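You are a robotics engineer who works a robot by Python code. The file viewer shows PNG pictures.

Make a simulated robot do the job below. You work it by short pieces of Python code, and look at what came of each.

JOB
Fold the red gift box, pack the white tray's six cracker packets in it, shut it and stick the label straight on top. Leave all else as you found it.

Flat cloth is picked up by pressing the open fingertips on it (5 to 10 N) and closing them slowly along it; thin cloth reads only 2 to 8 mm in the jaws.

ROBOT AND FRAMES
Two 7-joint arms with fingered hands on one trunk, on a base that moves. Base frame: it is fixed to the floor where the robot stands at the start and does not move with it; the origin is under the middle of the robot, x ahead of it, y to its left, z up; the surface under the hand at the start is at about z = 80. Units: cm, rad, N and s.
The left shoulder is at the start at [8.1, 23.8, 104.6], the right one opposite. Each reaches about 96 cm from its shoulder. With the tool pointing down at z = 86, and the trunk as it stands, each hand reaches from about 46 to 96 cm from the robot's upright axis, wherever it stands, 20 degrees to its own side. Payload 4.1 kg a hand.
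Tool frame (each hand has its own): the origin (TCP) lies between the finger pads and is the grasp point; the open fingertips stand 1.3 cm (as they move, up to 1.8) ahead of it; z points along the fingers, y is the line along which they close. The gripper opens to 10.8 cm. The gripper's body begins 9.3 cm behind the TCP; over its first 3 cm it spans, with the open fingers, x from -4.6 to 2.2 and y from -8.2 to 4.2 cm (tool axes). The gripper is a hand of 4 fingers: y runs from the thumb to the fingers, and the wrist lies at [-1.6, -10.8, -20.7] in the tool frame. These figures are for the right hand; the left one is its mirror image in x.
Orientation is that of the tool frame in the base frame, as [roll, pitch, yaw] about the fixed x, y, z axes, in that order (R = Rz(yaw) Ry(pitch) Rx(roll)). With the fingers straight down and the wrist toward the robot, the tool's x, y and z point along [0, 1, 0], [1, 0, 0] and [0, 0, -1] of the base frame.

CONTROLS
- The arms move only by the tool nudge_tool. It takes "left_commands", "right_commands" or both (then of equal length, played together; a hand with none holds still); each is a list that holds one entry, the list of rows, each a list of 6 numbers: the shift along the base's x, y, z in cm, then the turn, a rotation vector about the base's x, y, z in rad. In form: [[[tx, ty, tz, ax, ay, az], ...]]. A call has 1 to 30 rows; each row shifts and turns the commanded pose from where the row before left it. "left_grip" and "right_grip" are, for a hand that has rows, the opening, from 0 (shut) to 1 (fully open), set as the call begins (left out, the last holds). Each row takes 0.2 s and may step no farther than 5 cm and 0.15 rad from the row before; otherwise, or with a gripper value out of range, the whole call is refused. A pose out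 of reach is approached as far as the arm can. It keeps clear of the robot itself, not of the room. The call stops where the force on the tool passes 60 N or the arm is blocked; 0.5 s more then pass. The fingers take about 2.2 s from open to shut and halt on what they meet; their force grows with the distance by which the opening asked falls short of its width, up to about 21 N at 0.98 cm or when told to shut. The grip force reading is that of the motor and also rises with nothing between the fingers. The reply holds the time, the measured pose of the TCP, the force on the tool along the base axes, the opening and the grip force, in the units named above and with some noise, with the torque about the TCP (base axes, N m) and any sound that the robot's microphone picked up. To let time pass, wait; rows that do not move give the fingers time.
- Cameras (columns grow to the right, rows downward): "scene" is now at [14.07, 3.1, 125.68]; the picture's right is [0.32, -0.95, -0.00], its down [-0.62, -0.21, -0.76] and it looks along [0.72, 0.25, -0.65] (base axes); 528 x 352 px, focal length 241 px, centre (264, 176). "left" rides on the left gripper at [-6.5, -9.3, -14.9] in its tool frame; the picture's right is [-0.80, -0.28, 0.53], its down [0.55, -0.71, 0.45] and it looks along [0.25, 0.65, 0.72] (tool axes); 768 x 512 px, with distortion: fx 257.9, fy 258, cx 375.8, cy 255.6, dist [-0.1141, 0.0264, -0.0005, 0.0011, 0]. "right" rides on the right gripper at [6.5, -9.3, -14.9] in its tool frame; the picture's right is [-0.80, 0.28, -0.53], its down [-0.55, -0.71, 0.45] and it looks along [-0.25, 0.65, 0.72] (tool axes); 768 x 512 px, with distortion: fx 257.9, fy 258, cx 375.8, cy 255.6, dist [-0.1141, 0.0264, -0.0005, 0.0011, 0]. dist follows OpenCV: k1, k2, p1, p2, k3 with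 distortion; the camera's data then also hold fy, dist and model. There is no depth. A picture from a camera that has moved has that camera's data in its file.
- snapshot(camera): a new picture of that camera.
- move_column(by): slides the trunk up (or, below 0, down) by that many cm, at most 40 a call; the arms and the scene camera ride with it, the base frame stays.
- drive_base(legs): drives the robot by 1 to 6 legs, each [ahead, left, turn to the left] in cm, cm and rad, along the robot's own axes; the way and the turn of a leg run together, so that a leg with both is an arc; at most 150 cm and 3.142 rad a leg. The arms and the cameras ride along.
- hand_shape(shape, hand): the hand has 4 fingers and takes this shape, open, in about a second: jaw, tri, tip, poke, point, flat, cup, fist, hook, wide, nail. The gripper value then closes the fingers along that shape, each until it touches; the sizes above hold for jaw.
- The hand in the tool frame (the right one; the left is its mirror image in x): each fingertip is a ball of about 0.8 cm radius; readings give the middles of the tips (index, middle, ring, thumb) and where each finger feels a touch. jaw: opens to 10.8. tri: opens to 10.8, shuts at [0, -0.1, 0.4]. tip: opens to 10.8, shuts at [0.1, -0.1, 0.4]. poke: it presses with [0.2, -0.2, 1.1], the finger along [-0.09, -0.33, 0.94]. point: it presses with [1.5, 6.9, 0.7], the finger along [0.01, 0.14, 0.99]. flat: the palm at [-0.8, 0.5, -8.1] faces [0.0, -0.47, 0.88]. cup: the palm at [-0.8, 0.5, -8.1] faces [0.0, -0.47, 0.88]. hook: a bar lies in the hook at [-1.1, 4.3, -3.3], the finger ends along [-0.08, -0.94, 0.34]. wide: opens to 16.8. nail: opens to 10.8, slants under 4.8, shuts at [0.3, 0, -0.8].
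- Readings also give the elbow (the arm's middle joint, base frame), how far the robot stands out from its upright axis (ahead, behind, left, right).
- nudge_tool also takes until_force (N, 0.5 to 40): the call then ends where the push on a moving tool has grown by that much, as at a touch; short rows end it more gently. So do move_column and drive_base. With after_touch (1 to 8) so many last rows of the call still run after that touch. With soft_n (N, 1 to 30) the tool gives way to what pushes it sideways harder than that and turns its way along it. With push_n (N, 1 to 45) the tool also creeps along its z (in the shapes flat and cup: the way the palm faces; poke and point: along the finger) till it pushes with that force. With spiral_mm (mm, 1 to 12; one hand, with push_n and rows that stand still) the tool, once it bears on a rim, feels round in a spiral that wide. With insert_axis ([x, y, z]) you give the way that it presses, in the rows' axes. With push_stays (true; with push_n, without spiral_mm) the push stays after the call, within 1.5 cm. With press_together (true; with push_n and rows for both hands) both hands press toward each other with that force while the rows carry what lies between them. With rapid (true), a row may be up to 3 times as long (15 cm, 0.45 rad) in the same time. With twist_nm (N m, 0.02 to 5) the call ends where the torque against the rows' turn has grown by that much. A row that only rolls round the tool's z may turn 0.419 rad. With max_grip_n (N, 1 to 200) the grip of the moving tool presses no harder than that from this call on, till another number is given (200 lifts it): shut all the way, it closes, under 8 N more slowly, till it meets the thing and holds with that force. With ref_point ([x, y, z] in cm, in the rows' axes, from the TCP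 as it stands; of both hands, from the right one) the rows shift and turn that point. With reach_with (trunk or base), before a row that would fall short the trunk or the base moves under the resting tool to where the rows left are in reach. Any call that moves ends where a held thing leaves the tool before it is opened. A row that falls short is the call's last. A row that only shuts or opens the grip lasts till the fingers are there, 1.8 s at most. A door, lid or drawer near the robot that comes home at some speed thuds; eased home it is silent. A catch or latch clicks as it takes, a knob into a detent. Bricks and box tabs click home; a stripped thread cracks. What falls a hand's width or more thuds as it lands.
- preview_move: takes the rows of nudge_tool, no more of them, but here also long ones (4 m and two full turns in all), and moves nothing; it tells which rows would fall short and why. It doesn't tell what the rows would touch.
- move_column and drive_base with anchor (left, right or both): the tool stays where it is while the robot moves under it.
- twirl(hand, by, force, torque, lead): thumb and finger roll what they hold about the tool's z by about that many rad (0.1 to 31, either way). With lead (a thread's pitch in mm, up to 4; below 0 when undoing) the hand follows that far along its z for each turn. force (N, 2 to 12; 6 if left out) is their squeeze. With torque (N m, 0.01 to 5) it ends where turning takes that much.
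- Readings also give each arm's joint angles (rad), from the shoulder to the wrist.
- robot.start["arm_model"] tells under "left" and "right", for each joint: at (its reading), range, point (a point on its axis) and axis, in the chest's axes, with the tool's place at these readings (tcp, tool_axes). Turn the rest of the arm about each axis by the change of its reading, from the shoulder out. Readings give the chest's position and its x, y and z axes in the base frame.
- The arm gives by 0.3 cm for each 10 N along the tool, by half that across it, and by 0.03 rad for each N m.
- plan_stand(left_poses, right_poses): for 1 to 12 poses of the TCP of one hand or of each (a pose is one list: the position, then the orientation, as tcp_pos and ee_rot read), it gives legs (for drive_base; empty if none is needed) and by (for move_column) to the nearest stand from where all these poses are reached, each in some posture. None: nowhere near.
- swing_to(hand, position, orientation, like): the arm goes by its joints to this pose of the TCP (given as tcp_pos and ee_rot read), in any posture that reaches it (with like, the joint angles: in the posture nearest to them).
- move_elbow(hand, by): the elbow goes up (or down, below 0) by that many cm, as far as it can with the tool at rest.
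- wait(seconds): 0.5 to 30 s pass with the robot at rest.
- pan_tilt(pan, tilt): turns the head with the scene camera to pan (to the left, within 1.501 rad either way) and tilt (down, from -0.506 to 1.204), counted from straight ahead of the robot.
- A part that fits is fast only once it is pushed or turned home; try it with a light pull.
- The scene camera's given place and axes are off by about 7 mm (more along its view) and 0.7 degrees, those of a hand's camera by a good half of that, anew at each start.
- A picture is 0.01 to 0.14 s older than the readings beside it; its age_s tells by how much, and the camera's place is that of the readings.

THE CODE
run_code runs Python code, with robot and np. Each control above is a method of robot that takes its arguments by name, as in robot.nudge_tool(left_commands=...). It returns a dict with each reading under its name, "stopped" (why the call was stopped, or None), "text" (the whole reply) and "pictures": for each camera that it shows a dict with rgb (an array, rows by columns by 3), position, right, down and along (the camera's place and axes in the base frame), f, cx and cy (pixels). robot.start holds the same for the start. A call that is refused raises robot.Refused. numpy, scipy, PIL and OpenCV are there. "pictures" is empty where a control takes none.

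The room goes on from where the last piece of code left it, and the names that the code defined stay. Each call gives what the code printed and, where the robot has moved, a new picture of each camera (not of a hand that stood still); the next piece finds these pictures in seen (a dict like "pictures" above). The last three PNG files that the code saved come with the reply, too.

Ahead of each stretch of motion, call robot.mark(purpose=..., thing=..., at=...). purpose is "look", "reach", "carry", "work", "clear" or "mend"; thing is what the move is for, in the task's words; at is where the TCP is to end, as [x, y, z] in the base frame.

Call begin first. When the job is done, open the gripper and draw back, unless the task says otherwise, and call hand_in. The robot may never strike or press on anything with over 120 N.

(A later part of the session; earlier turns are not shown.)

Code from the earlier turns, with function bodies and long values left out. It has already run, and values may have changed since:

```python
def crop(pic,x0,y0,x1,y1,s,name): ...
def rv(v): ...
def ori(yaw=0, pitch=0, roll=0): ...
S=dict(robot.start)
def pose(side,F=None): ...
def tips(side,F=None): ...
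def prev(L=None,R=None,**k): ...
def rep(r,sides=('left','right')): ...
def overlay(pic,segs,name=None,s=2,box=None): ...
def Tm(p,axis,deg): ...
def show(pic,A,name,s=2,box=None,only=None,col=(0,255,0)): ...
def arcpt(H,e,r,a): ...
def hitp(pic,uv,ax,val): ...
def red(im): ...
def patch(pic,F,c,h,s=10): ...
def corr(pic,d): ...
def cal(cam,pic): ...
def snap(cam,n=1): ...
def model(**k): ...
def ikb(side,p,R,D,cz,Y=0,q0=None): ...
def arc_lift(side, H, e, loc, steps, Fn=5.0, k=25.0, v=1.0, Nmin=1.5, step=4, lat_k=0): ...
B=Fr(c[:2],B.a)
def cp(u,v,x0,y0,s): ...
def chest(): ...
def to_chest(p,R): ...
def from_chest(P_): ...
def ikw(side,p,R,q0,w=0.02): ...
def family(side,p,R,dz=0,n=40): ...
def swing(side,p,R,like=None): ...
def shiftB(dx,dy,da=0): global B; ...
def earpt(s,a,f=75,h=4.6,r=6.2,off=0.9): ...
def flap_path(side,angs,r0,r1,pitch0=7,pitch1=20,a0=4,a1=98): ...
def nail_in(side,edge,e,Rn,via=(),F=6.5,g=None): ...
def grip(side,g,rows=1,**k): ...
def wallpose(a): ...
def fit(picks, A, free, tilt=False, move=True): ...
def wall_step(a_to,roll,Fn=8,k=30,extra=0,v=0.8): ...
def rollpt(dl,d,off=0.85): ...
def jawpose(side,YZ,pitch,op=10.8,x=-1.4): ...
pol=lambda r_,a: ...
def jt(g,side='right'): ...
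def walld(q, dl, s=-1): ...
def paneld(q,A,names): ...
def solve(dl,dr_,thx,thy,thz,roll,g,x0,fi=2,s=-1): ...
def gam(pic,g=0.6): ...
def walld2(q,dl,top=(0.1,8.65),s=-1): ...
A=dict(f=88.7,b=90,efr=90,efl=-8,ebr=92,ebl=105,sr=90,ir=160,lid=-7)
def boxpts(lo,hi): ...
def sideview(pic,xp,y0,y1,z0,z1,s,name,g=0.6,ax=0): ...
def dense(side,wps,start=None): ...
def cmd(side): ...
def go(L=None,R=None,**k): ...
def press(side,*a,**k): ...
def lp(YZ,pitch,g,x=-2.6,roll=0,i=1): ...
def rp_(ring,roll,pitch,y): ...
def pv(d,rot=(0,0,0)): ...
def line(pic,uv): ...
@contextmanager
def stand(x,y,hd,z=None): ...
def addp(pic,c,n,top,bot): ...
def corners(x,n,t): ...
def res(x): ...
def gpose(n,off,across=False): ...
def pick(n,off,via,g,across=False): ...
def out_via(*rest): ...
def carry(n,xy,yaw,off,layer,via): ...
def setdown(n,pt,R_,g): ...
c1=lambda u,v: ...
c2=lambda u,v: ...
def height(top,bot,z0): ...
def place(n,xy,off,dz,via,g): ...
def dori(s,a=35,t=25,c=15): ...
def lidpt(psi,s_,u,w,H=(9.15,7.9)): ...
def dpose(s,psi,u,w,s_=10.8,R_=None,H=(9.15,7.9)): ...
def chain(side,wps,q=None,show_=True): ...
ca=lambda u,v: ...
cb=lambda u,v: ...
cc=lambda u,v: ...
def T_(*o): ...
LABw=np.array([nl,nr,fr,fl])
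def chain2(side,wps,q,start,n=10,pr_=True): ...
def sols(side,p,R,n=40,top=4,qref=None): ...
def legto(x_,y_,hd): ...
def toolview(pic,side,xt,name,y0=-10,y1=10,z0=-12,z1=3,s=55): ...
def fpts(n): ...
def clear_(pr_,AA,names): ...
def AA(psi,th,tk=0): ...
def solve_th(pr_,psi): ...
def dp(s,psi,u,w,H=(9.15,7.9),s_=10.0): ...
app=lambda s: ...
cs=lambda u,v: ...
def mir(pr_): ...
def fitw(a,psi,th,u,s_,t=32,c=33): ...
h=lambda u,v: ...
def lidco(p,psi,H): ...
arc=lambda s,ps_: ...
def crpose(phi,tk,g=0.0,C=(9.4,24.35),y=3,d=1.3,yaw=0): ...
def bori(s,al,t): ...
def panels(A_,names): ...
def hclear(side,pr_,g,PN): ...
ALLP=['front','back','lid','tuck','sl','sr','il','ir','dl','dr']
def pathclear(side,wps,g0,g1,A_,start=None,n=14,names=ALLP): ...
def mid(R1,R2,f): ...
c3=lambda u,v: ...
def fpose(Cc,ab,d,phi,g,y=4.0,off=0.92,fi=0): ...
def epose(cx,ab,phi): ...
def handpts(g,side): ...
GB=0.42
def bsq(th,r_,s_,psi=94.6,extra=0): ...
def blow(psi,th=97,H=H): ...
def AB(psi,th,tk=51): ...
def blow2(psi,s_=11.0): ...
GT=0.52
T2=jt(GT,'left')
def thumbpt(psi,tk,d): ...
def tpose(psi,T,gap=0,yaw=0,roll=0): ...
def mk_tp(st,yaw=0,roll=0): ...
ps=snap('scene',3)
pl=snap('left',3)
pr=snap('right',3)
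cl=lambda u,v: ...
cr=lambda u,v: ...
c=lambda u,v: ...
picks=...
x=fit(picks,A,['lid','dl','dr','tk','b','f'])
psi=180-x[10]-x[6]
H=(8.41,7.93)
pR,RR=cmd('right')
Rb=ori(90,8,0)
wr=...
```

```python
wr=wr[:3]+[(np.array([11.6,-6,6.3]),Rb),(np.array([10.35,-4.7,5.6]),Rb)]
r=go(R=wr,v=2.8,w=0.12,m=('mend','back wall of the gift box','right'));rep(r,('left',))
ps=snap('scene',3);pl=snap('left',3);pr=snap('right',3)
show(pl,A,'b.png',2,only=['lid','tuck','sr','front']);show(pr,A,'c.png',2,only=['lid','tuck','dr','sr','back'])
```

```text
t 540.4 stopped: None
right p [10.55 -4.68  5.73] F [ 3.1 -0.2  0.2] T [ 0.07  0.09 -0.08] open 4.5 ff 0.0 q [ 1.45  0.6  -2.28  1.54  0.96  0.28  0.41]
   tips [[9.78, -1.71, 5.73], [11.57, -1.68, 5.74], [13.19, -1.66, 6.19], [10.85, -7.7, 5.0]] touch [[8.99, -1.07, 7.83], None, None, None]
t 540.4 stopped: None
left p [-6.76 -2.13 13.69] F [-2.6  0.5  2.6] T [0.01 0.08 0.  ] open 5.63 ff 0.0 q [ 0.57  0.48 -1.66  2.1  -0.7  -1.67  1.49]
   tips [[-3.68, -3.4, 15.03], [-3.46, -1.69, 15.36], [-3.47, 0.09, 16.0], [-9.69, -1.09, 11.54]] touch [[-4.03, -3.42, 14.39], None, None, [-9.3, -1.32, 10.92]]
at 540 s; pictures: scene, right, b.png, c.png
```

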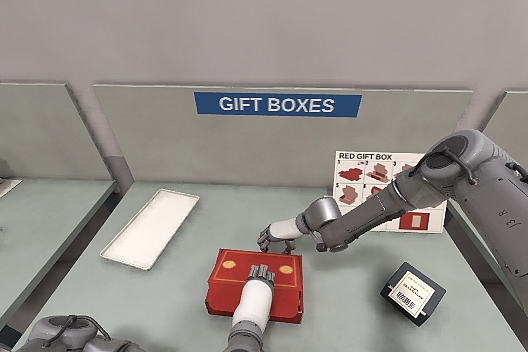

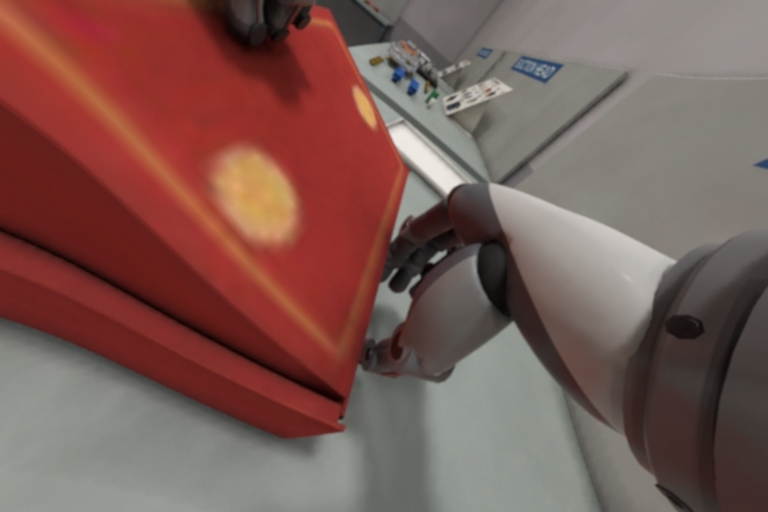

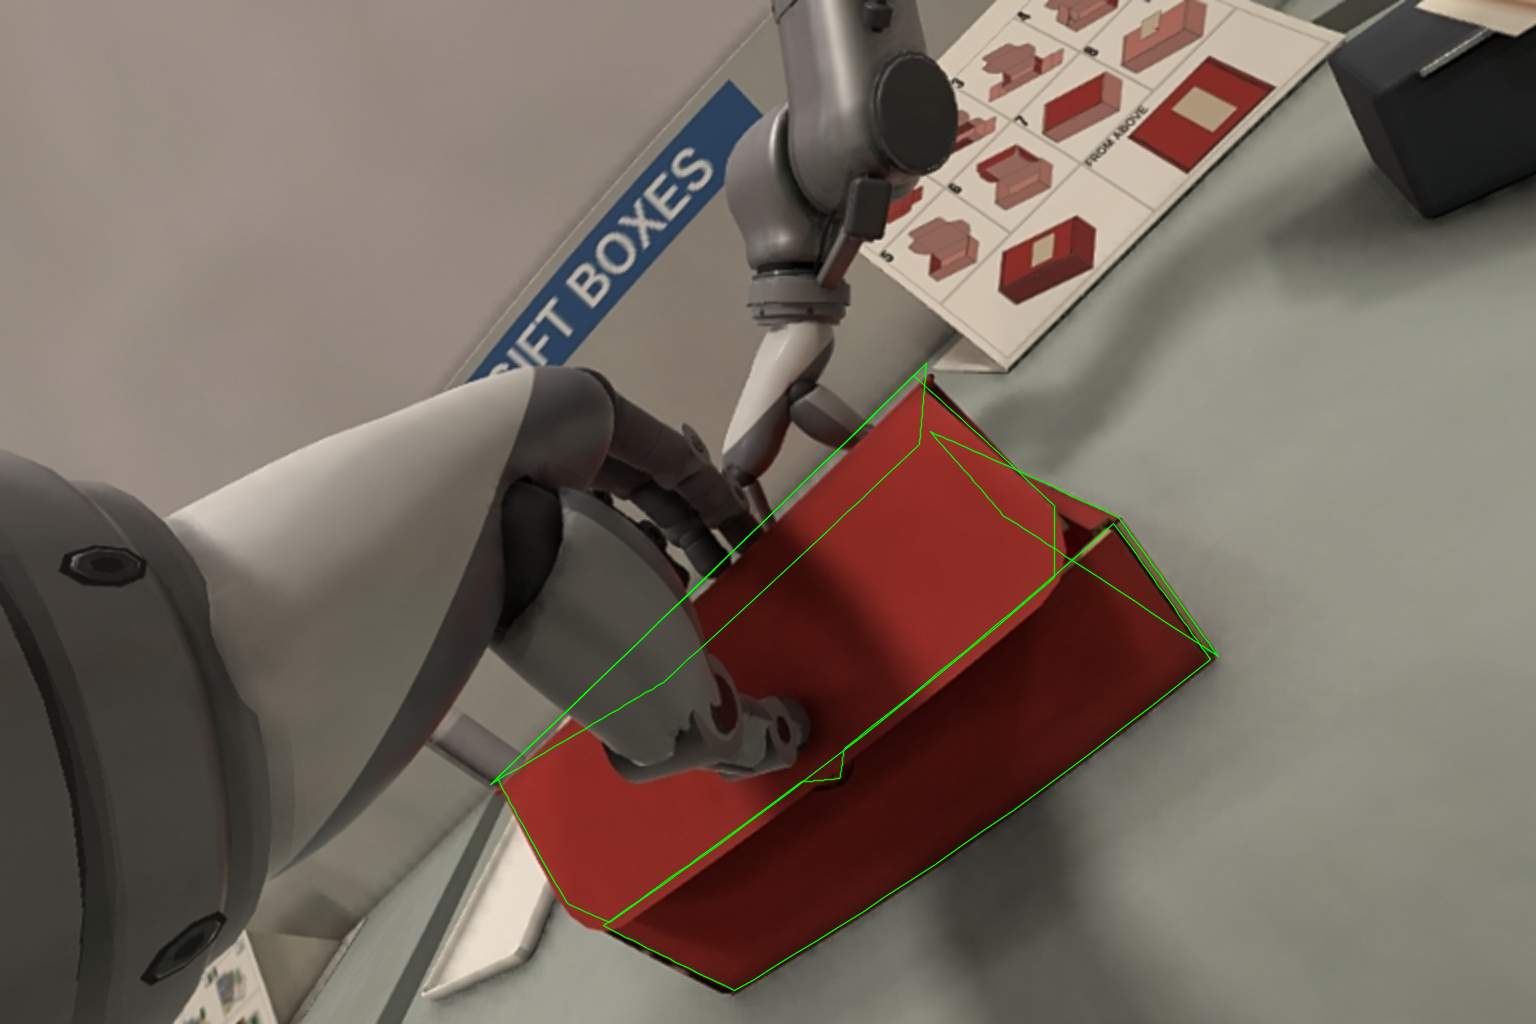

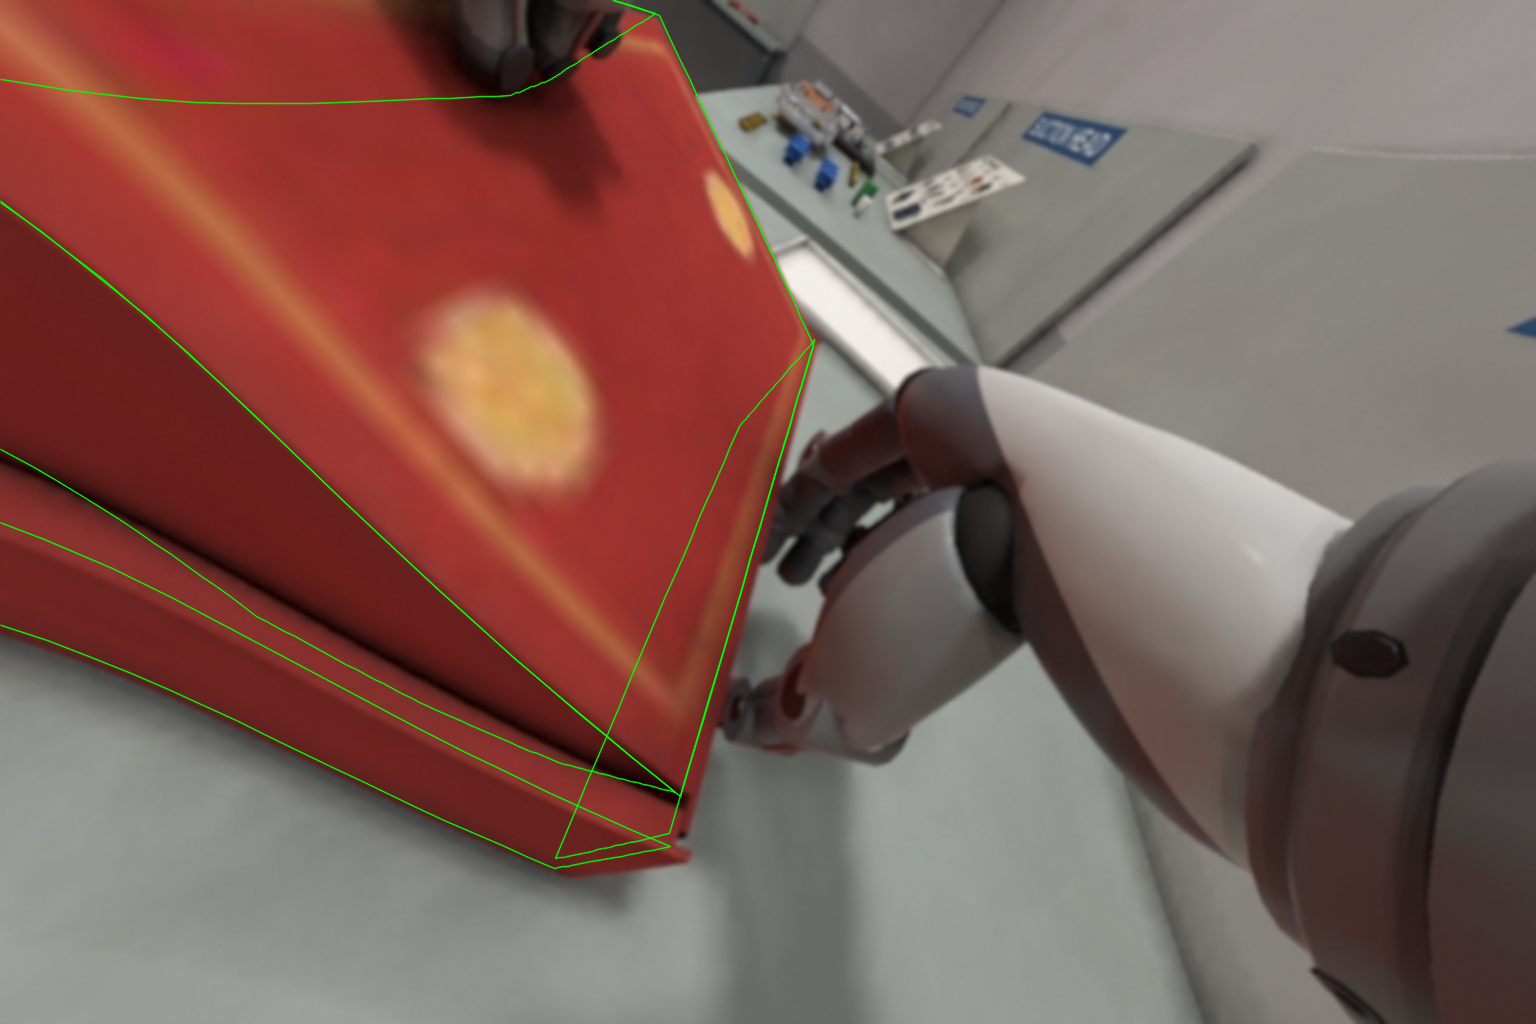

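```python
H=(8.55,7.93);YT=-1.2;YAW=-7.3
st2=[(27.8,88,5.0,0),(28.6,96,4.85,0),(29,104,4.7,0),(29,111,4.6,0)]
tp=mk_tp(st2,YAW);print(np.round(cmd('left')[0],2),[np.round(q[0],2) for q in tp])
r=go(L=tp,v=0.7,w=0.08,until_force=8,m=('work','tuck flap of the gift box','left'));rep(r,('right',))
ps=snap('scene',3);pl=snap('left',3);pr=snap('right',3);A.update(tk=111,lid=61.3)
show(pl,A,'b.png',2,only=['lid','tuck','sr','front']);crop(gam(pl),220,140,680,512,3,'a.png')
```

```text
[-6.77 -2.07 13.61] [array([-6.37, -1.97, 13.73]), array([-5.64, -1.97, 13.61]), array([-4.9 , -1.97, 13.41]), array([-4.27, -1.97, 13.17])]
t 542.2 stopped: None
left p [-4.4  -2.02 13.15] F [-3.6  0.1  1.3] T [ 0.02  0.11 -0.01] open 5.67 ff 0.0 q [ 0.6   0.52 -1.57  2.13 -0.5  -1.57  1.52]
   tips [[-1.09, -3.24, 14.23], [-0.9, -1.52, 14.33], [-0.81, 0.31, 14.83], [-7.57, -1.1, 11.33]] touch [[-1.52, -3.37, 13.67], None, None, [-6.92, -1.24, 11.25]]
t 542.2 stopped: None
right p [10.57 -4.64  5.7 ] F [ 4.3 -0.8  0.9] T [ 0.05  0.05 -0.13] open 4.52 ff 0.0 q [ 1.44  0.6  -2.28  1.54  0.96  0.28  0.41]
   tips [[9.71, -1.6, 5.72], [11.59, -1.64, 5.71], [13.21, -1.63, 6.15], [10.86, -7.66, 4.98]] touch [[8.87, -0.93, 7.86], None, None, None]
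at 542 s; pictures: scene, left, b.png, a.png
```

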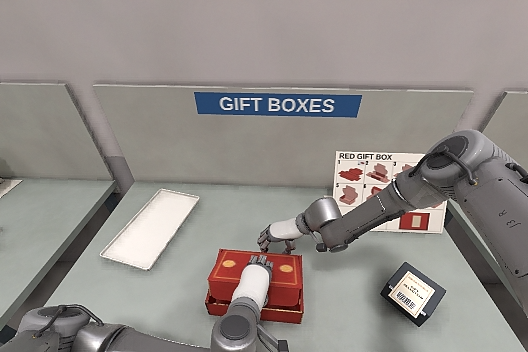

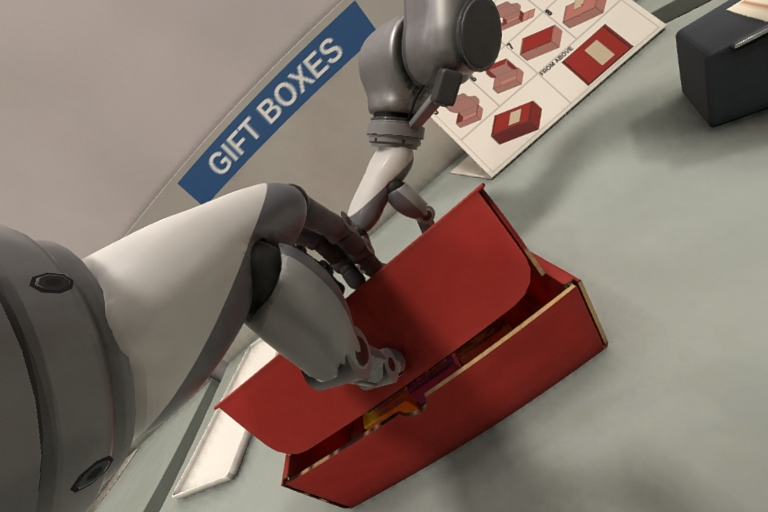

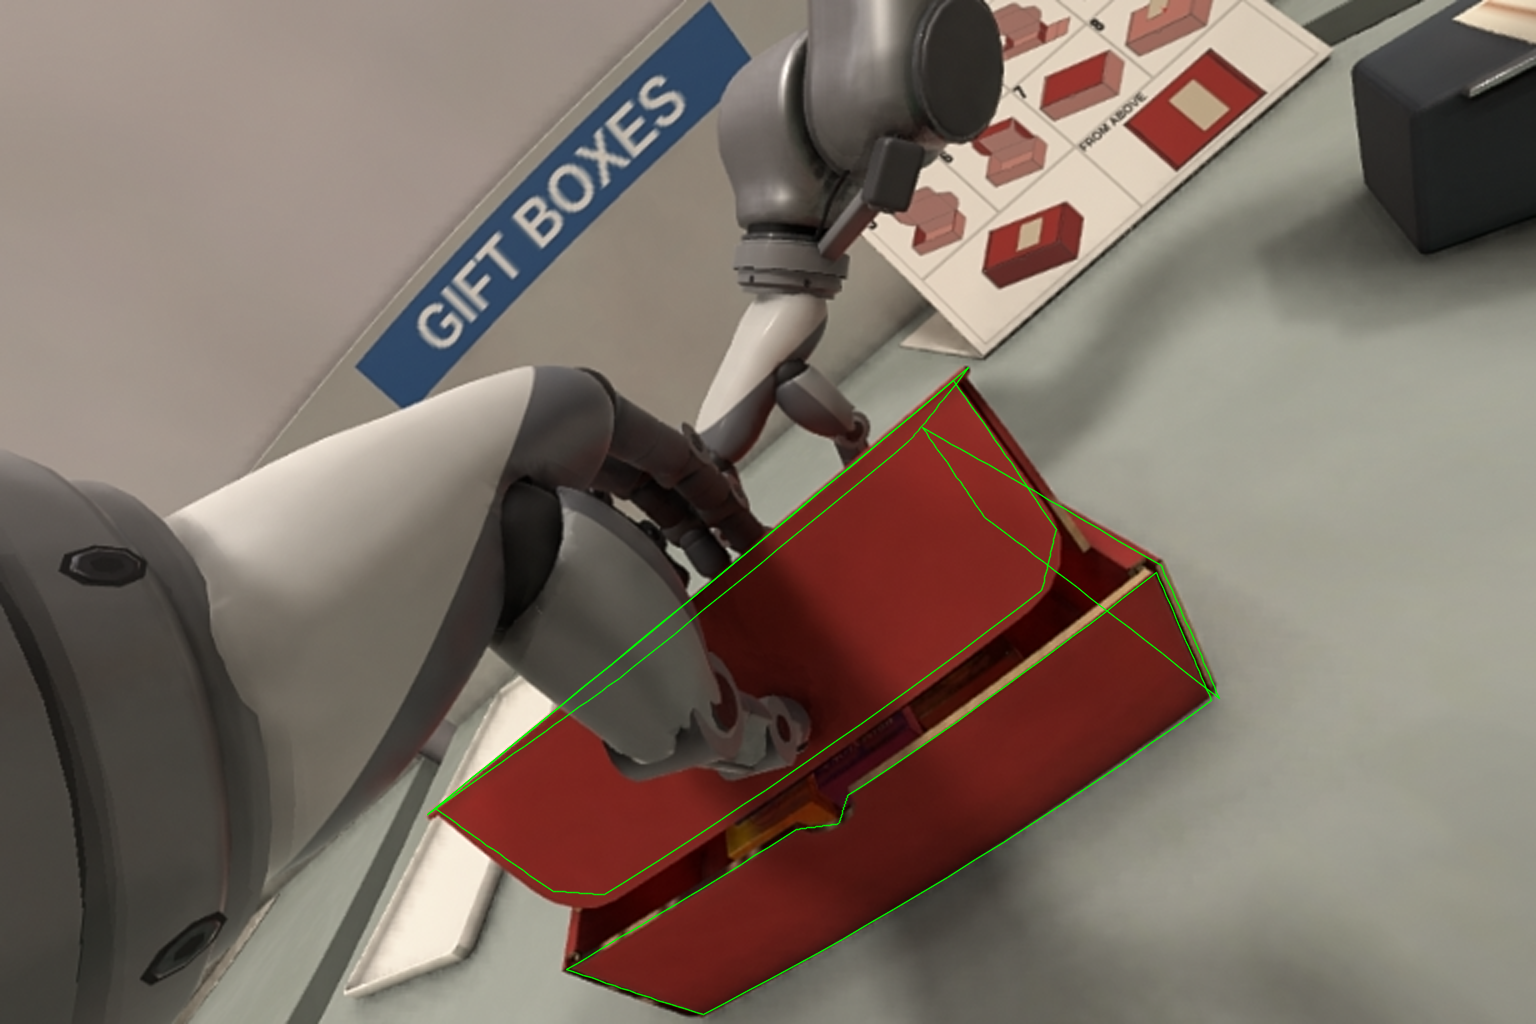

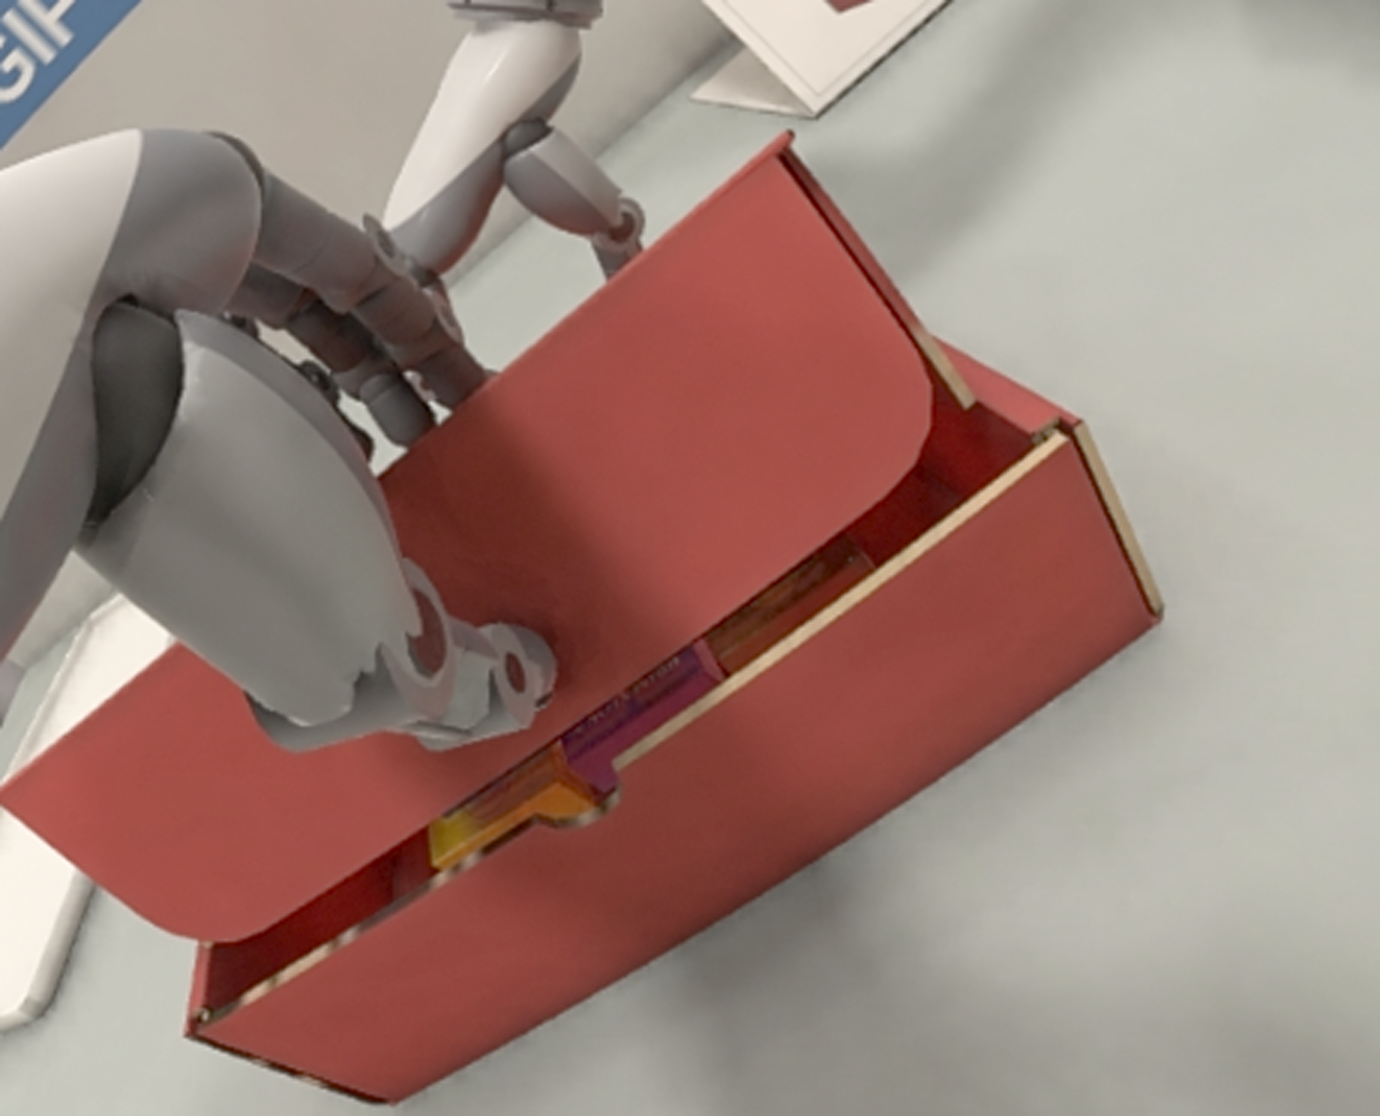

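```python
tp=mk_tp([(26,109,4.6,0),(22,107,4.2,0),(18,104,3.2,0)],YAW)+[tpose(p,np.array([tx,YT,tz]),0,YAW)[0] for p,tx,tz in ((14.5,-9.7,9.9),(10,-11.1,9.7),(4,-12.1,9.3))]
for q,p in zip(tp,(26,22,18,14.5,10,4)): print(np.round(q[0],2),np.round(np.degrees(np.arcsin(q[1][2,1])),1),lidco(q[0]+q[1]@T2[0],p,H),hclear('left',q,GT,panels(A,['front']))['thumb'])
prev(L=tp,v=1)
r=go(L=tp,v=1.0,w=0.08,until_force=11,m=('work','lid of the gift box','left'));rep(r,('right',))
ps=snap('scene',3);pl=snap('left',3);pr=snap('right',3);A.update(tk=93,lid=86.3)
show(pl,A,'b.png',2,only=['lid','sr','front']);crop(gam(pl),220,140,680,512,3,'a.png')
```

```text
[-4.7  -1.97 12.56] 27.6 (np.float64(11.61), np.float64(-0.87), np.float64(-3.32)) (1.89, 'front')
[-4.95 -1.97 11.82] 26.9 (np.float64(11.44), np.float64(-0.87), np.float64(-3.32)) (1.14, 'front')
[-5.01 -1.97 11.35] 20.2 (np.float64(11.03), np.float64(-0.87), np.float64(-3.32)) (0.98, 'front')
[-6.4  -1.97 11.19] 17.2 (np.float64(12.18), np.float64(-0.87), np.float64(-3.32)) (1.31, 'front')
[-7.71 -1.97 10.72] 12.6 (np.float64(13.19), np.float64(-0.87), np.float64(-3.32)) (2.16, 'front')
[-8.6  -1.97  9.86] 5.0 (np.float64(13.81), np.float64(-0.87), np.float64(-3.32)) (2.88, 'front')
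8 rows: every row is in reach
left fingertips at the last pose, as now bent (base frame): [[64.7, 16.0, 89.7], [64.8, 17.8, 89.8], [64.9, 19.6, 90.2], [57.5, 17.6, 89.2]]
t 545.2 stopped: None
left p [-8.61 -2.03  9.87] F [ 0.9 -0.3  1.4] T [-0.   -0.06 -0.02] open 5.55 ff 0.0 q [ 0.58  0.5  -1.5   2.21 -0.15 -1.63  1.46]
   tips [[-5.14, -3.27, 9.71], [-4.98, -1.46, 9.83], [-4.67, 0.32, 10.29], [-12.16, -1.21, 9.31]] touch [[-5.05, -3.74, 8.88], [-5.04, -1.97, 8.9], None, None]
t 545.2 stopped: None
right p [10.28 -4.5   5.73] F [-0.5  0.   0.3] T [-0.01  0.    0.  ] open 4.53 ff 0.0 q [ 1.44  0.6  -2.28  1.55  0.96  0.28  0.41]
   tips [[9.37, -1.51, 5.59], [11.29, -1.49, 5.75], [12.9, -1.47, 6.19], [10.59, -7.52, 5.0]] touch None
at 545 s; pictures: scene, left, b.png, a.png
```

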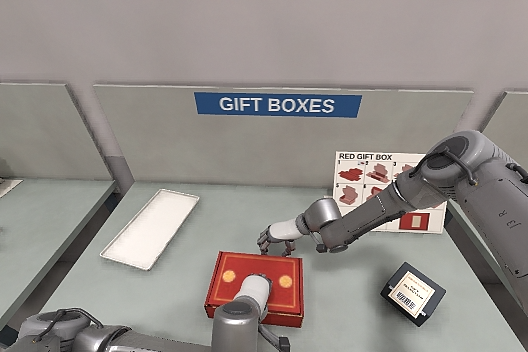

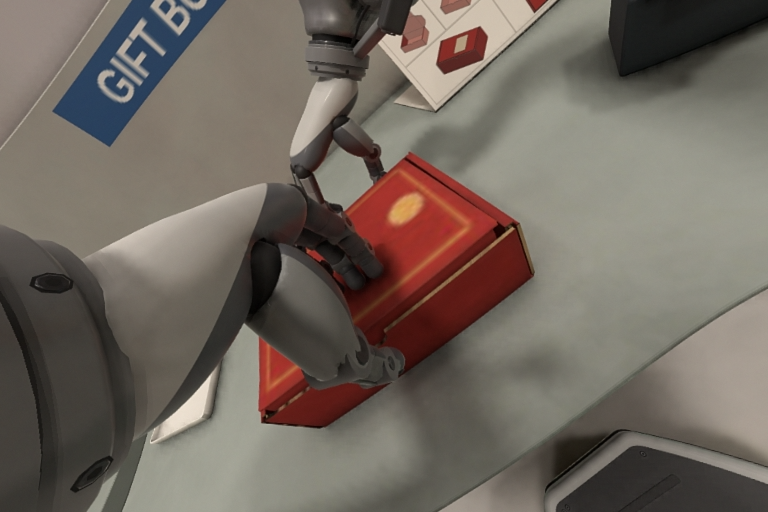

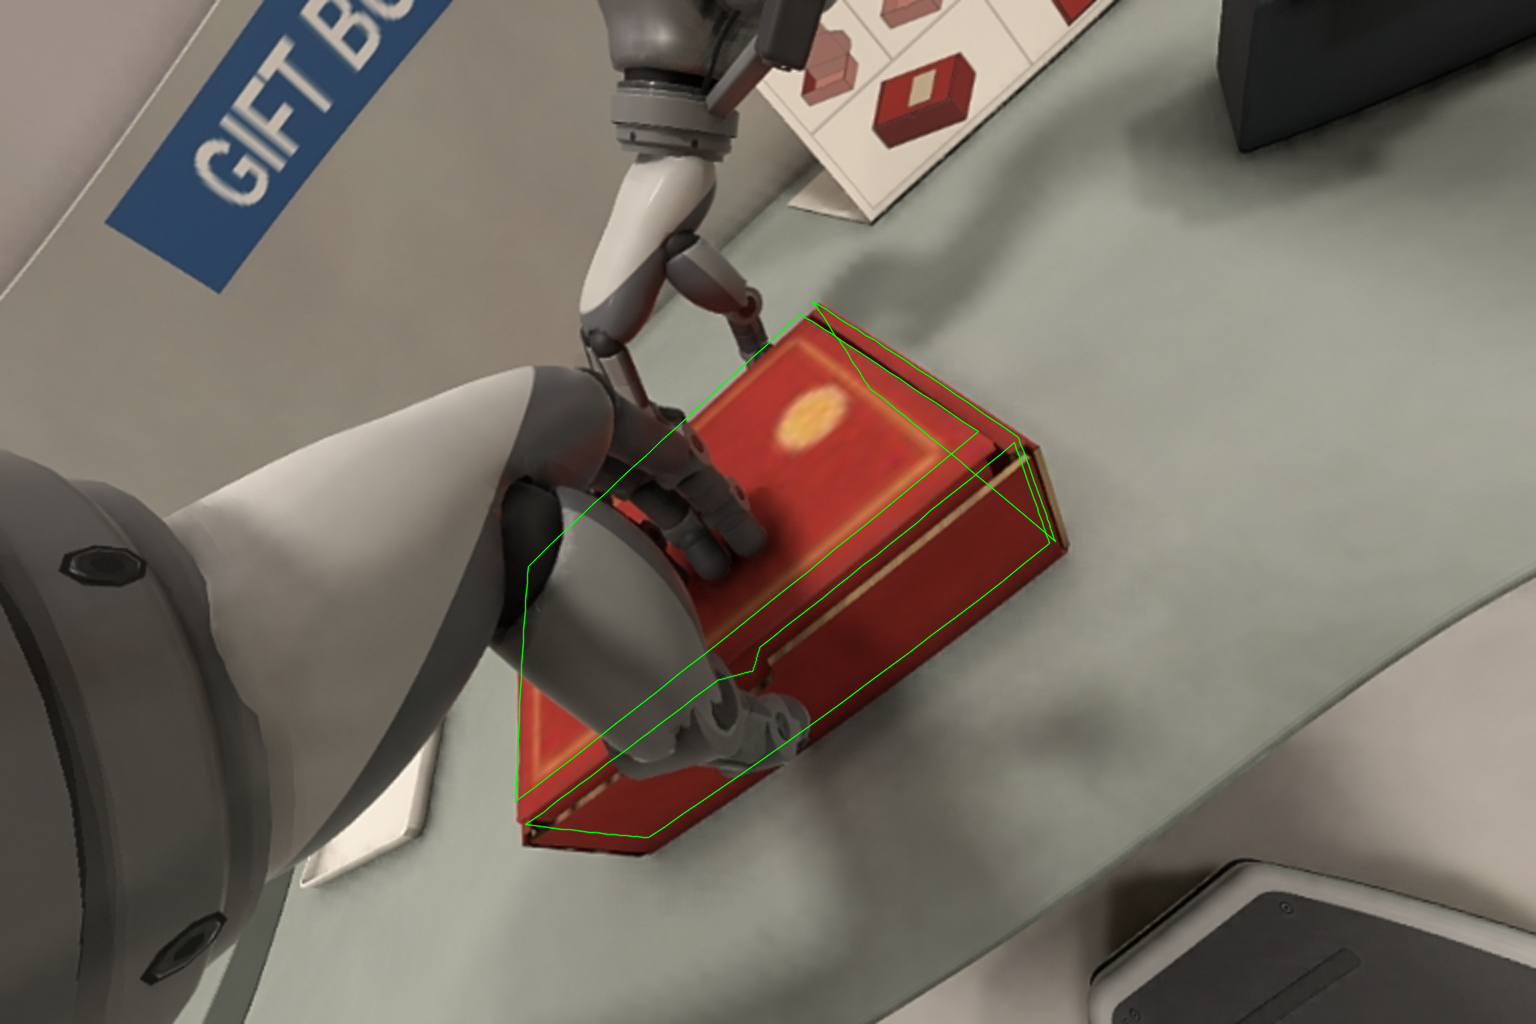

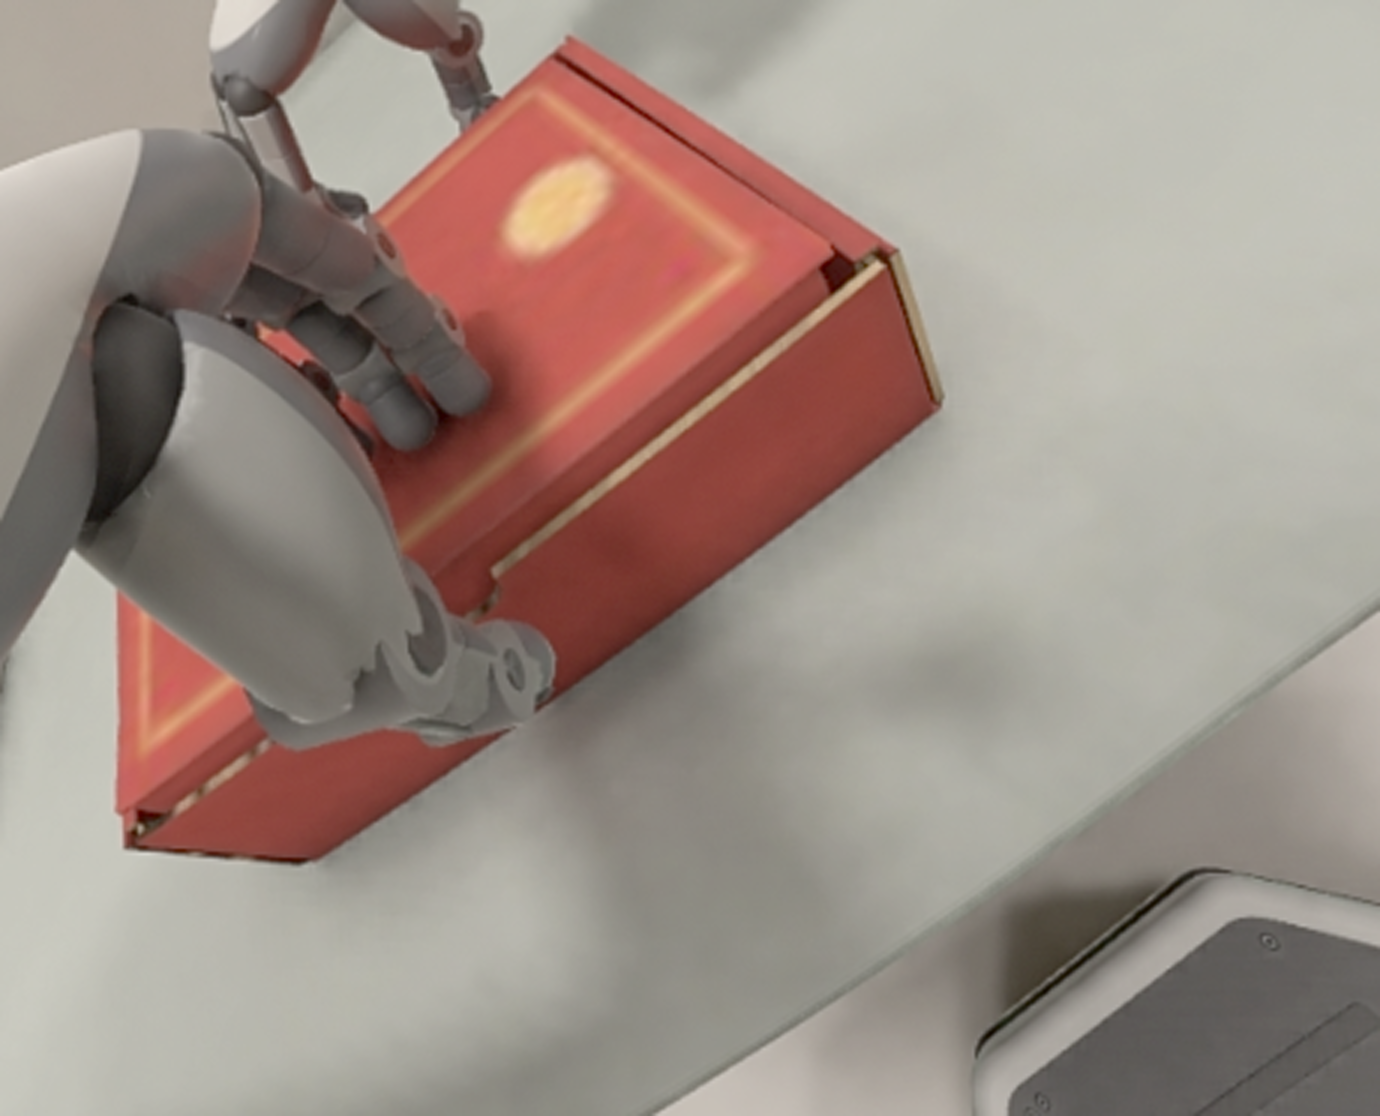

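```python
p0,R0_=cmd('left')
r=go(L=[(p0+[0,0,-1.7],R0_)],v=0.25,ease=False,until_force=7,m=('work','lid of the gift box','left'));rep(r,('right',))
ps=snap('scene',3);pl=snap('left',3);pr=snap('right',3)
crop(gam(pl),220,100,680,472,3,'a.png');crop(gam(pr),0,0,520,512,2,'b.png')
```

```text
t 547.3 stopped: stopped in row 7 (left hand): the force on the tool changed by as much as was asked; the commanded pose now lies on the row's line, as far along as the tool got
left p [-8.7  -2.07  8.65] F [ 0.4 -0.2  4.2] T [-0.02 -0.14 -0.02] open 5.58 ff 0.1 q [ 0.56  0.51 -1.5   2.18 -0.18 -1.59  1.46]
   tips [[-5.2, -3.31, 8.41], [-5.01, -1.59, 8.6], [-4.77, 0.27, 9.08], [-12.25, -1.25, 8.06]] touch [[-4.98, -3.76, 7.74], [-5.05, -1.44, 7.69], None, None]
t 547.3 stopped: stopped in row 7 (left hand): the force on the tool changed by as much as was asked; the commanded pose now lies on the row's line, as far along as the tool got
right p [10.28 -4.5   5.73] F [-0.2 -0.1 -0.1] T [0.01 0.04 0.  ] open 4.53 ff 0.1 q [ 1.44  0.6  -2.28  1.54  0.96  0.28  0.41]
   tips [[9.37, -1.51, 5.59], [11.29, -1.49, 5.75], [12.9, -1.47, 6.19], [10.59, -7.52, 5.0]] touch None
at 547 s; pictures: scene, left, a.png, b.png
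```

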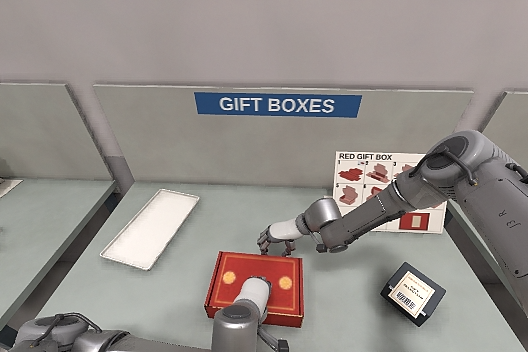

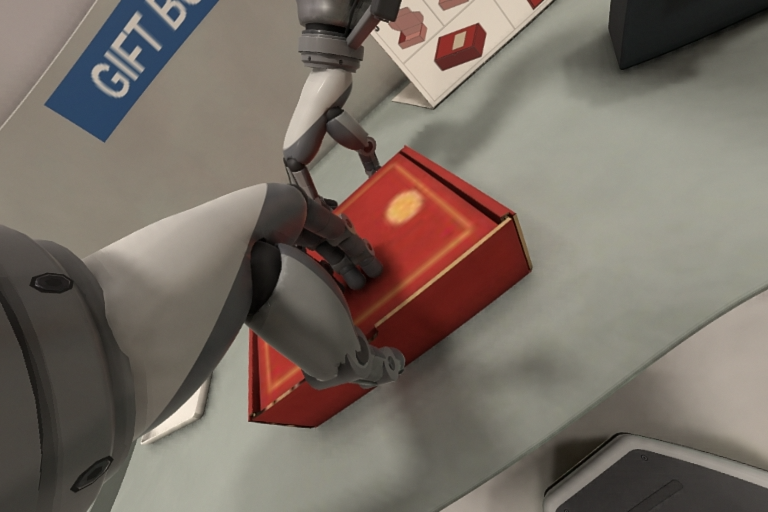

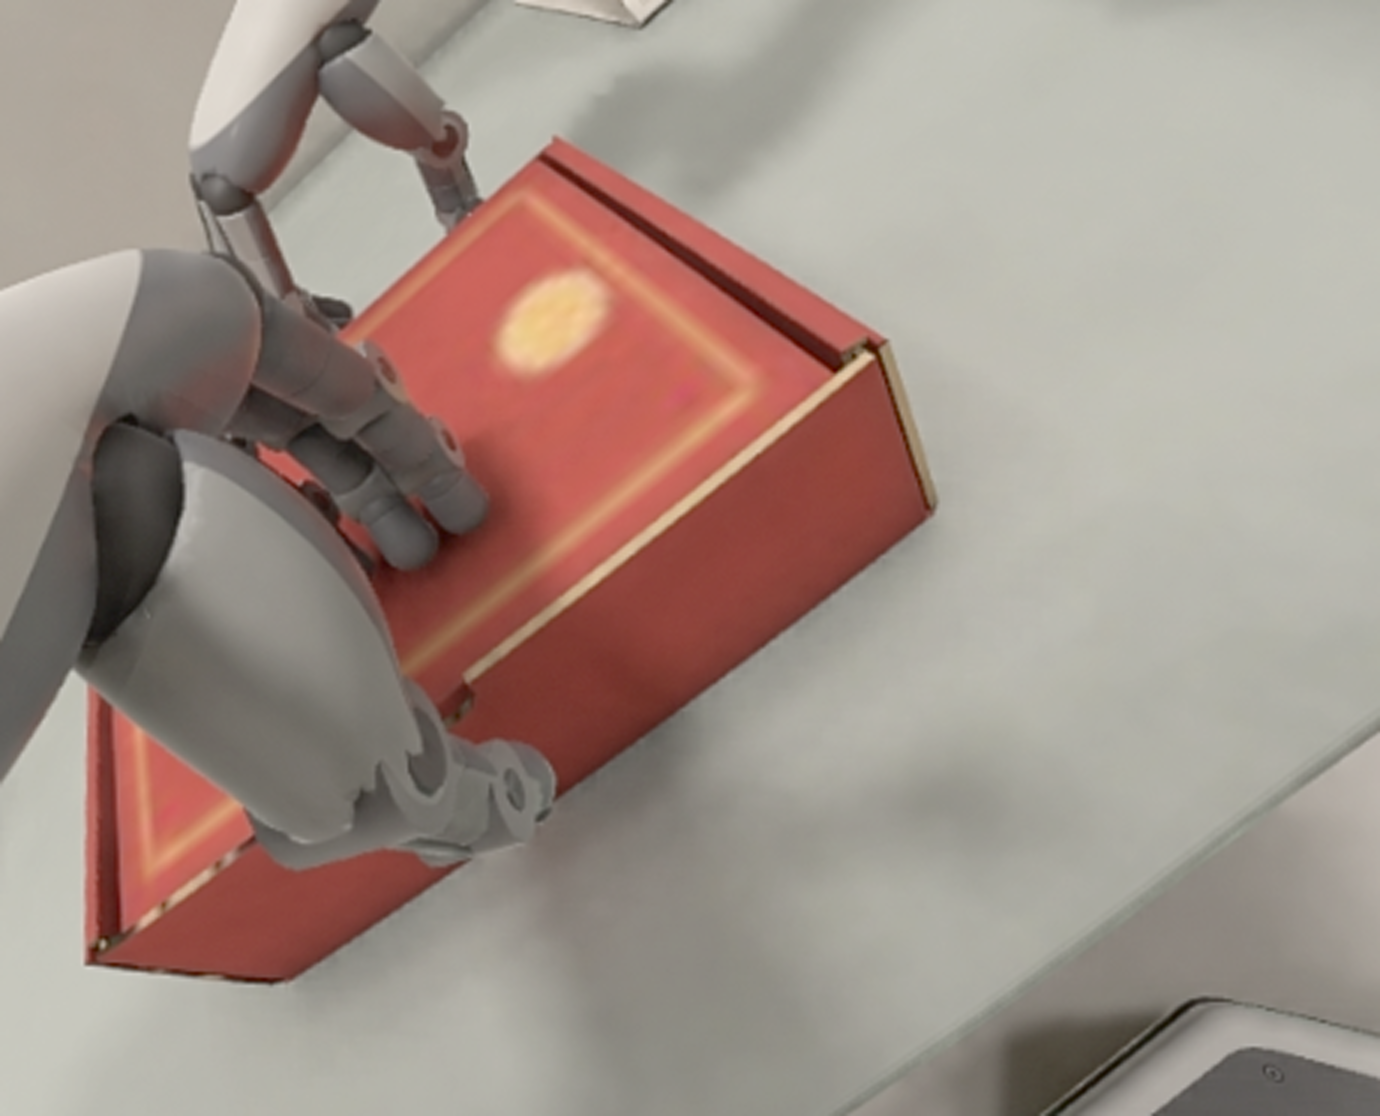

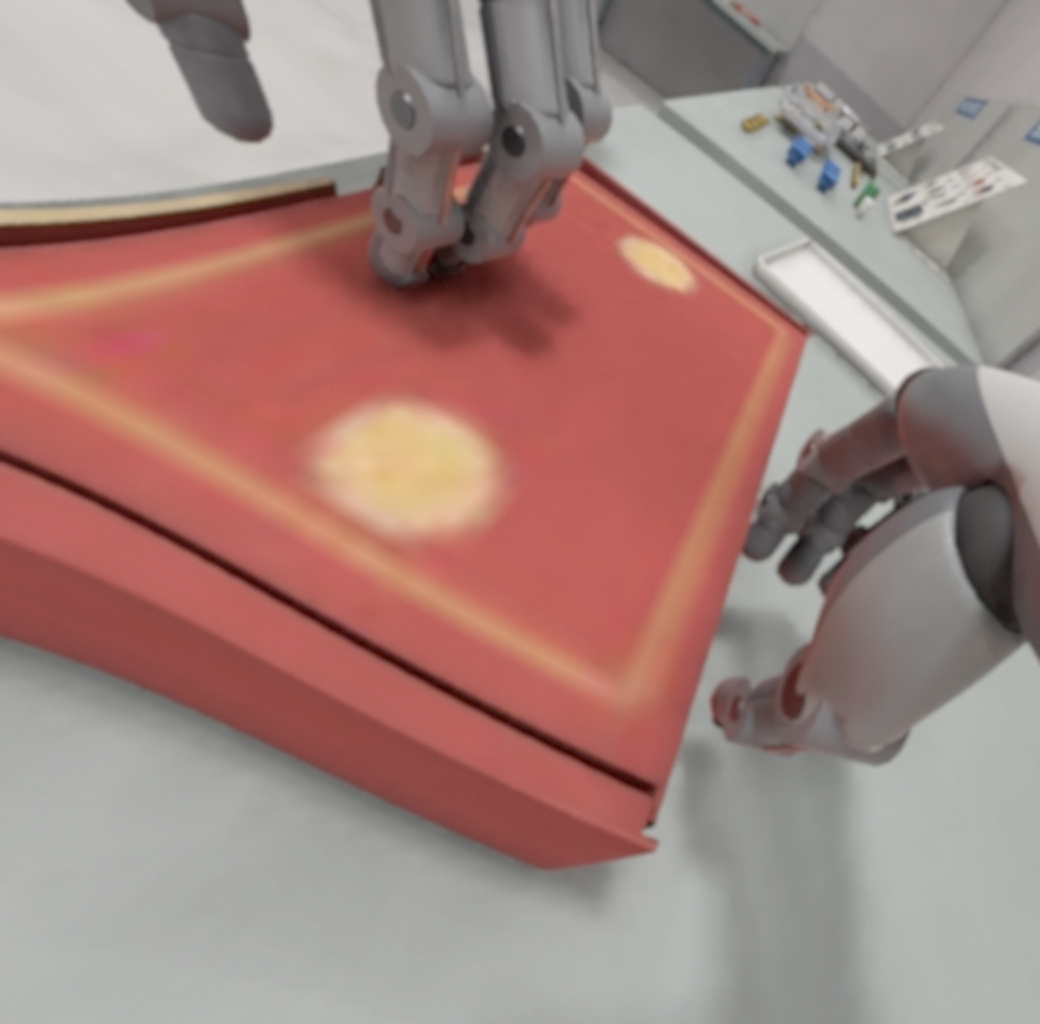

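```python
ps=snap('scene',12)
crop(ps,325,145,460,240,9,'a.png');crop(gam(ps,0.8),370,250,460,335,12,'b.png')
print(np.round([B.b(p) for p in LABw],2));print(np.round(B.b(S['chest position']),1),np.degrees(B.a))
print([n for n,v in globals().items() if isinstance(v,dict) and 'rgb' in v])
```

```text
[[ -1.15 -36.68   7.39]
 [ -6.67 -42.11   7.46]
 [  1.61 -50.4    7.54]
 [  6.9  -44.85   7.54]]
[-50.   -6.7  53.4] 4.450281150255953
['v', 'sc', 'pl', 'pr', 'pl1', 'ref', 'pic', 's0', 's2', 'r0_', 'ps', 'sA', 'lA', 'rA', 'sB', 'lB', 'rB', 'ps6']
at 547 s; pictures: a.png, b.png
```

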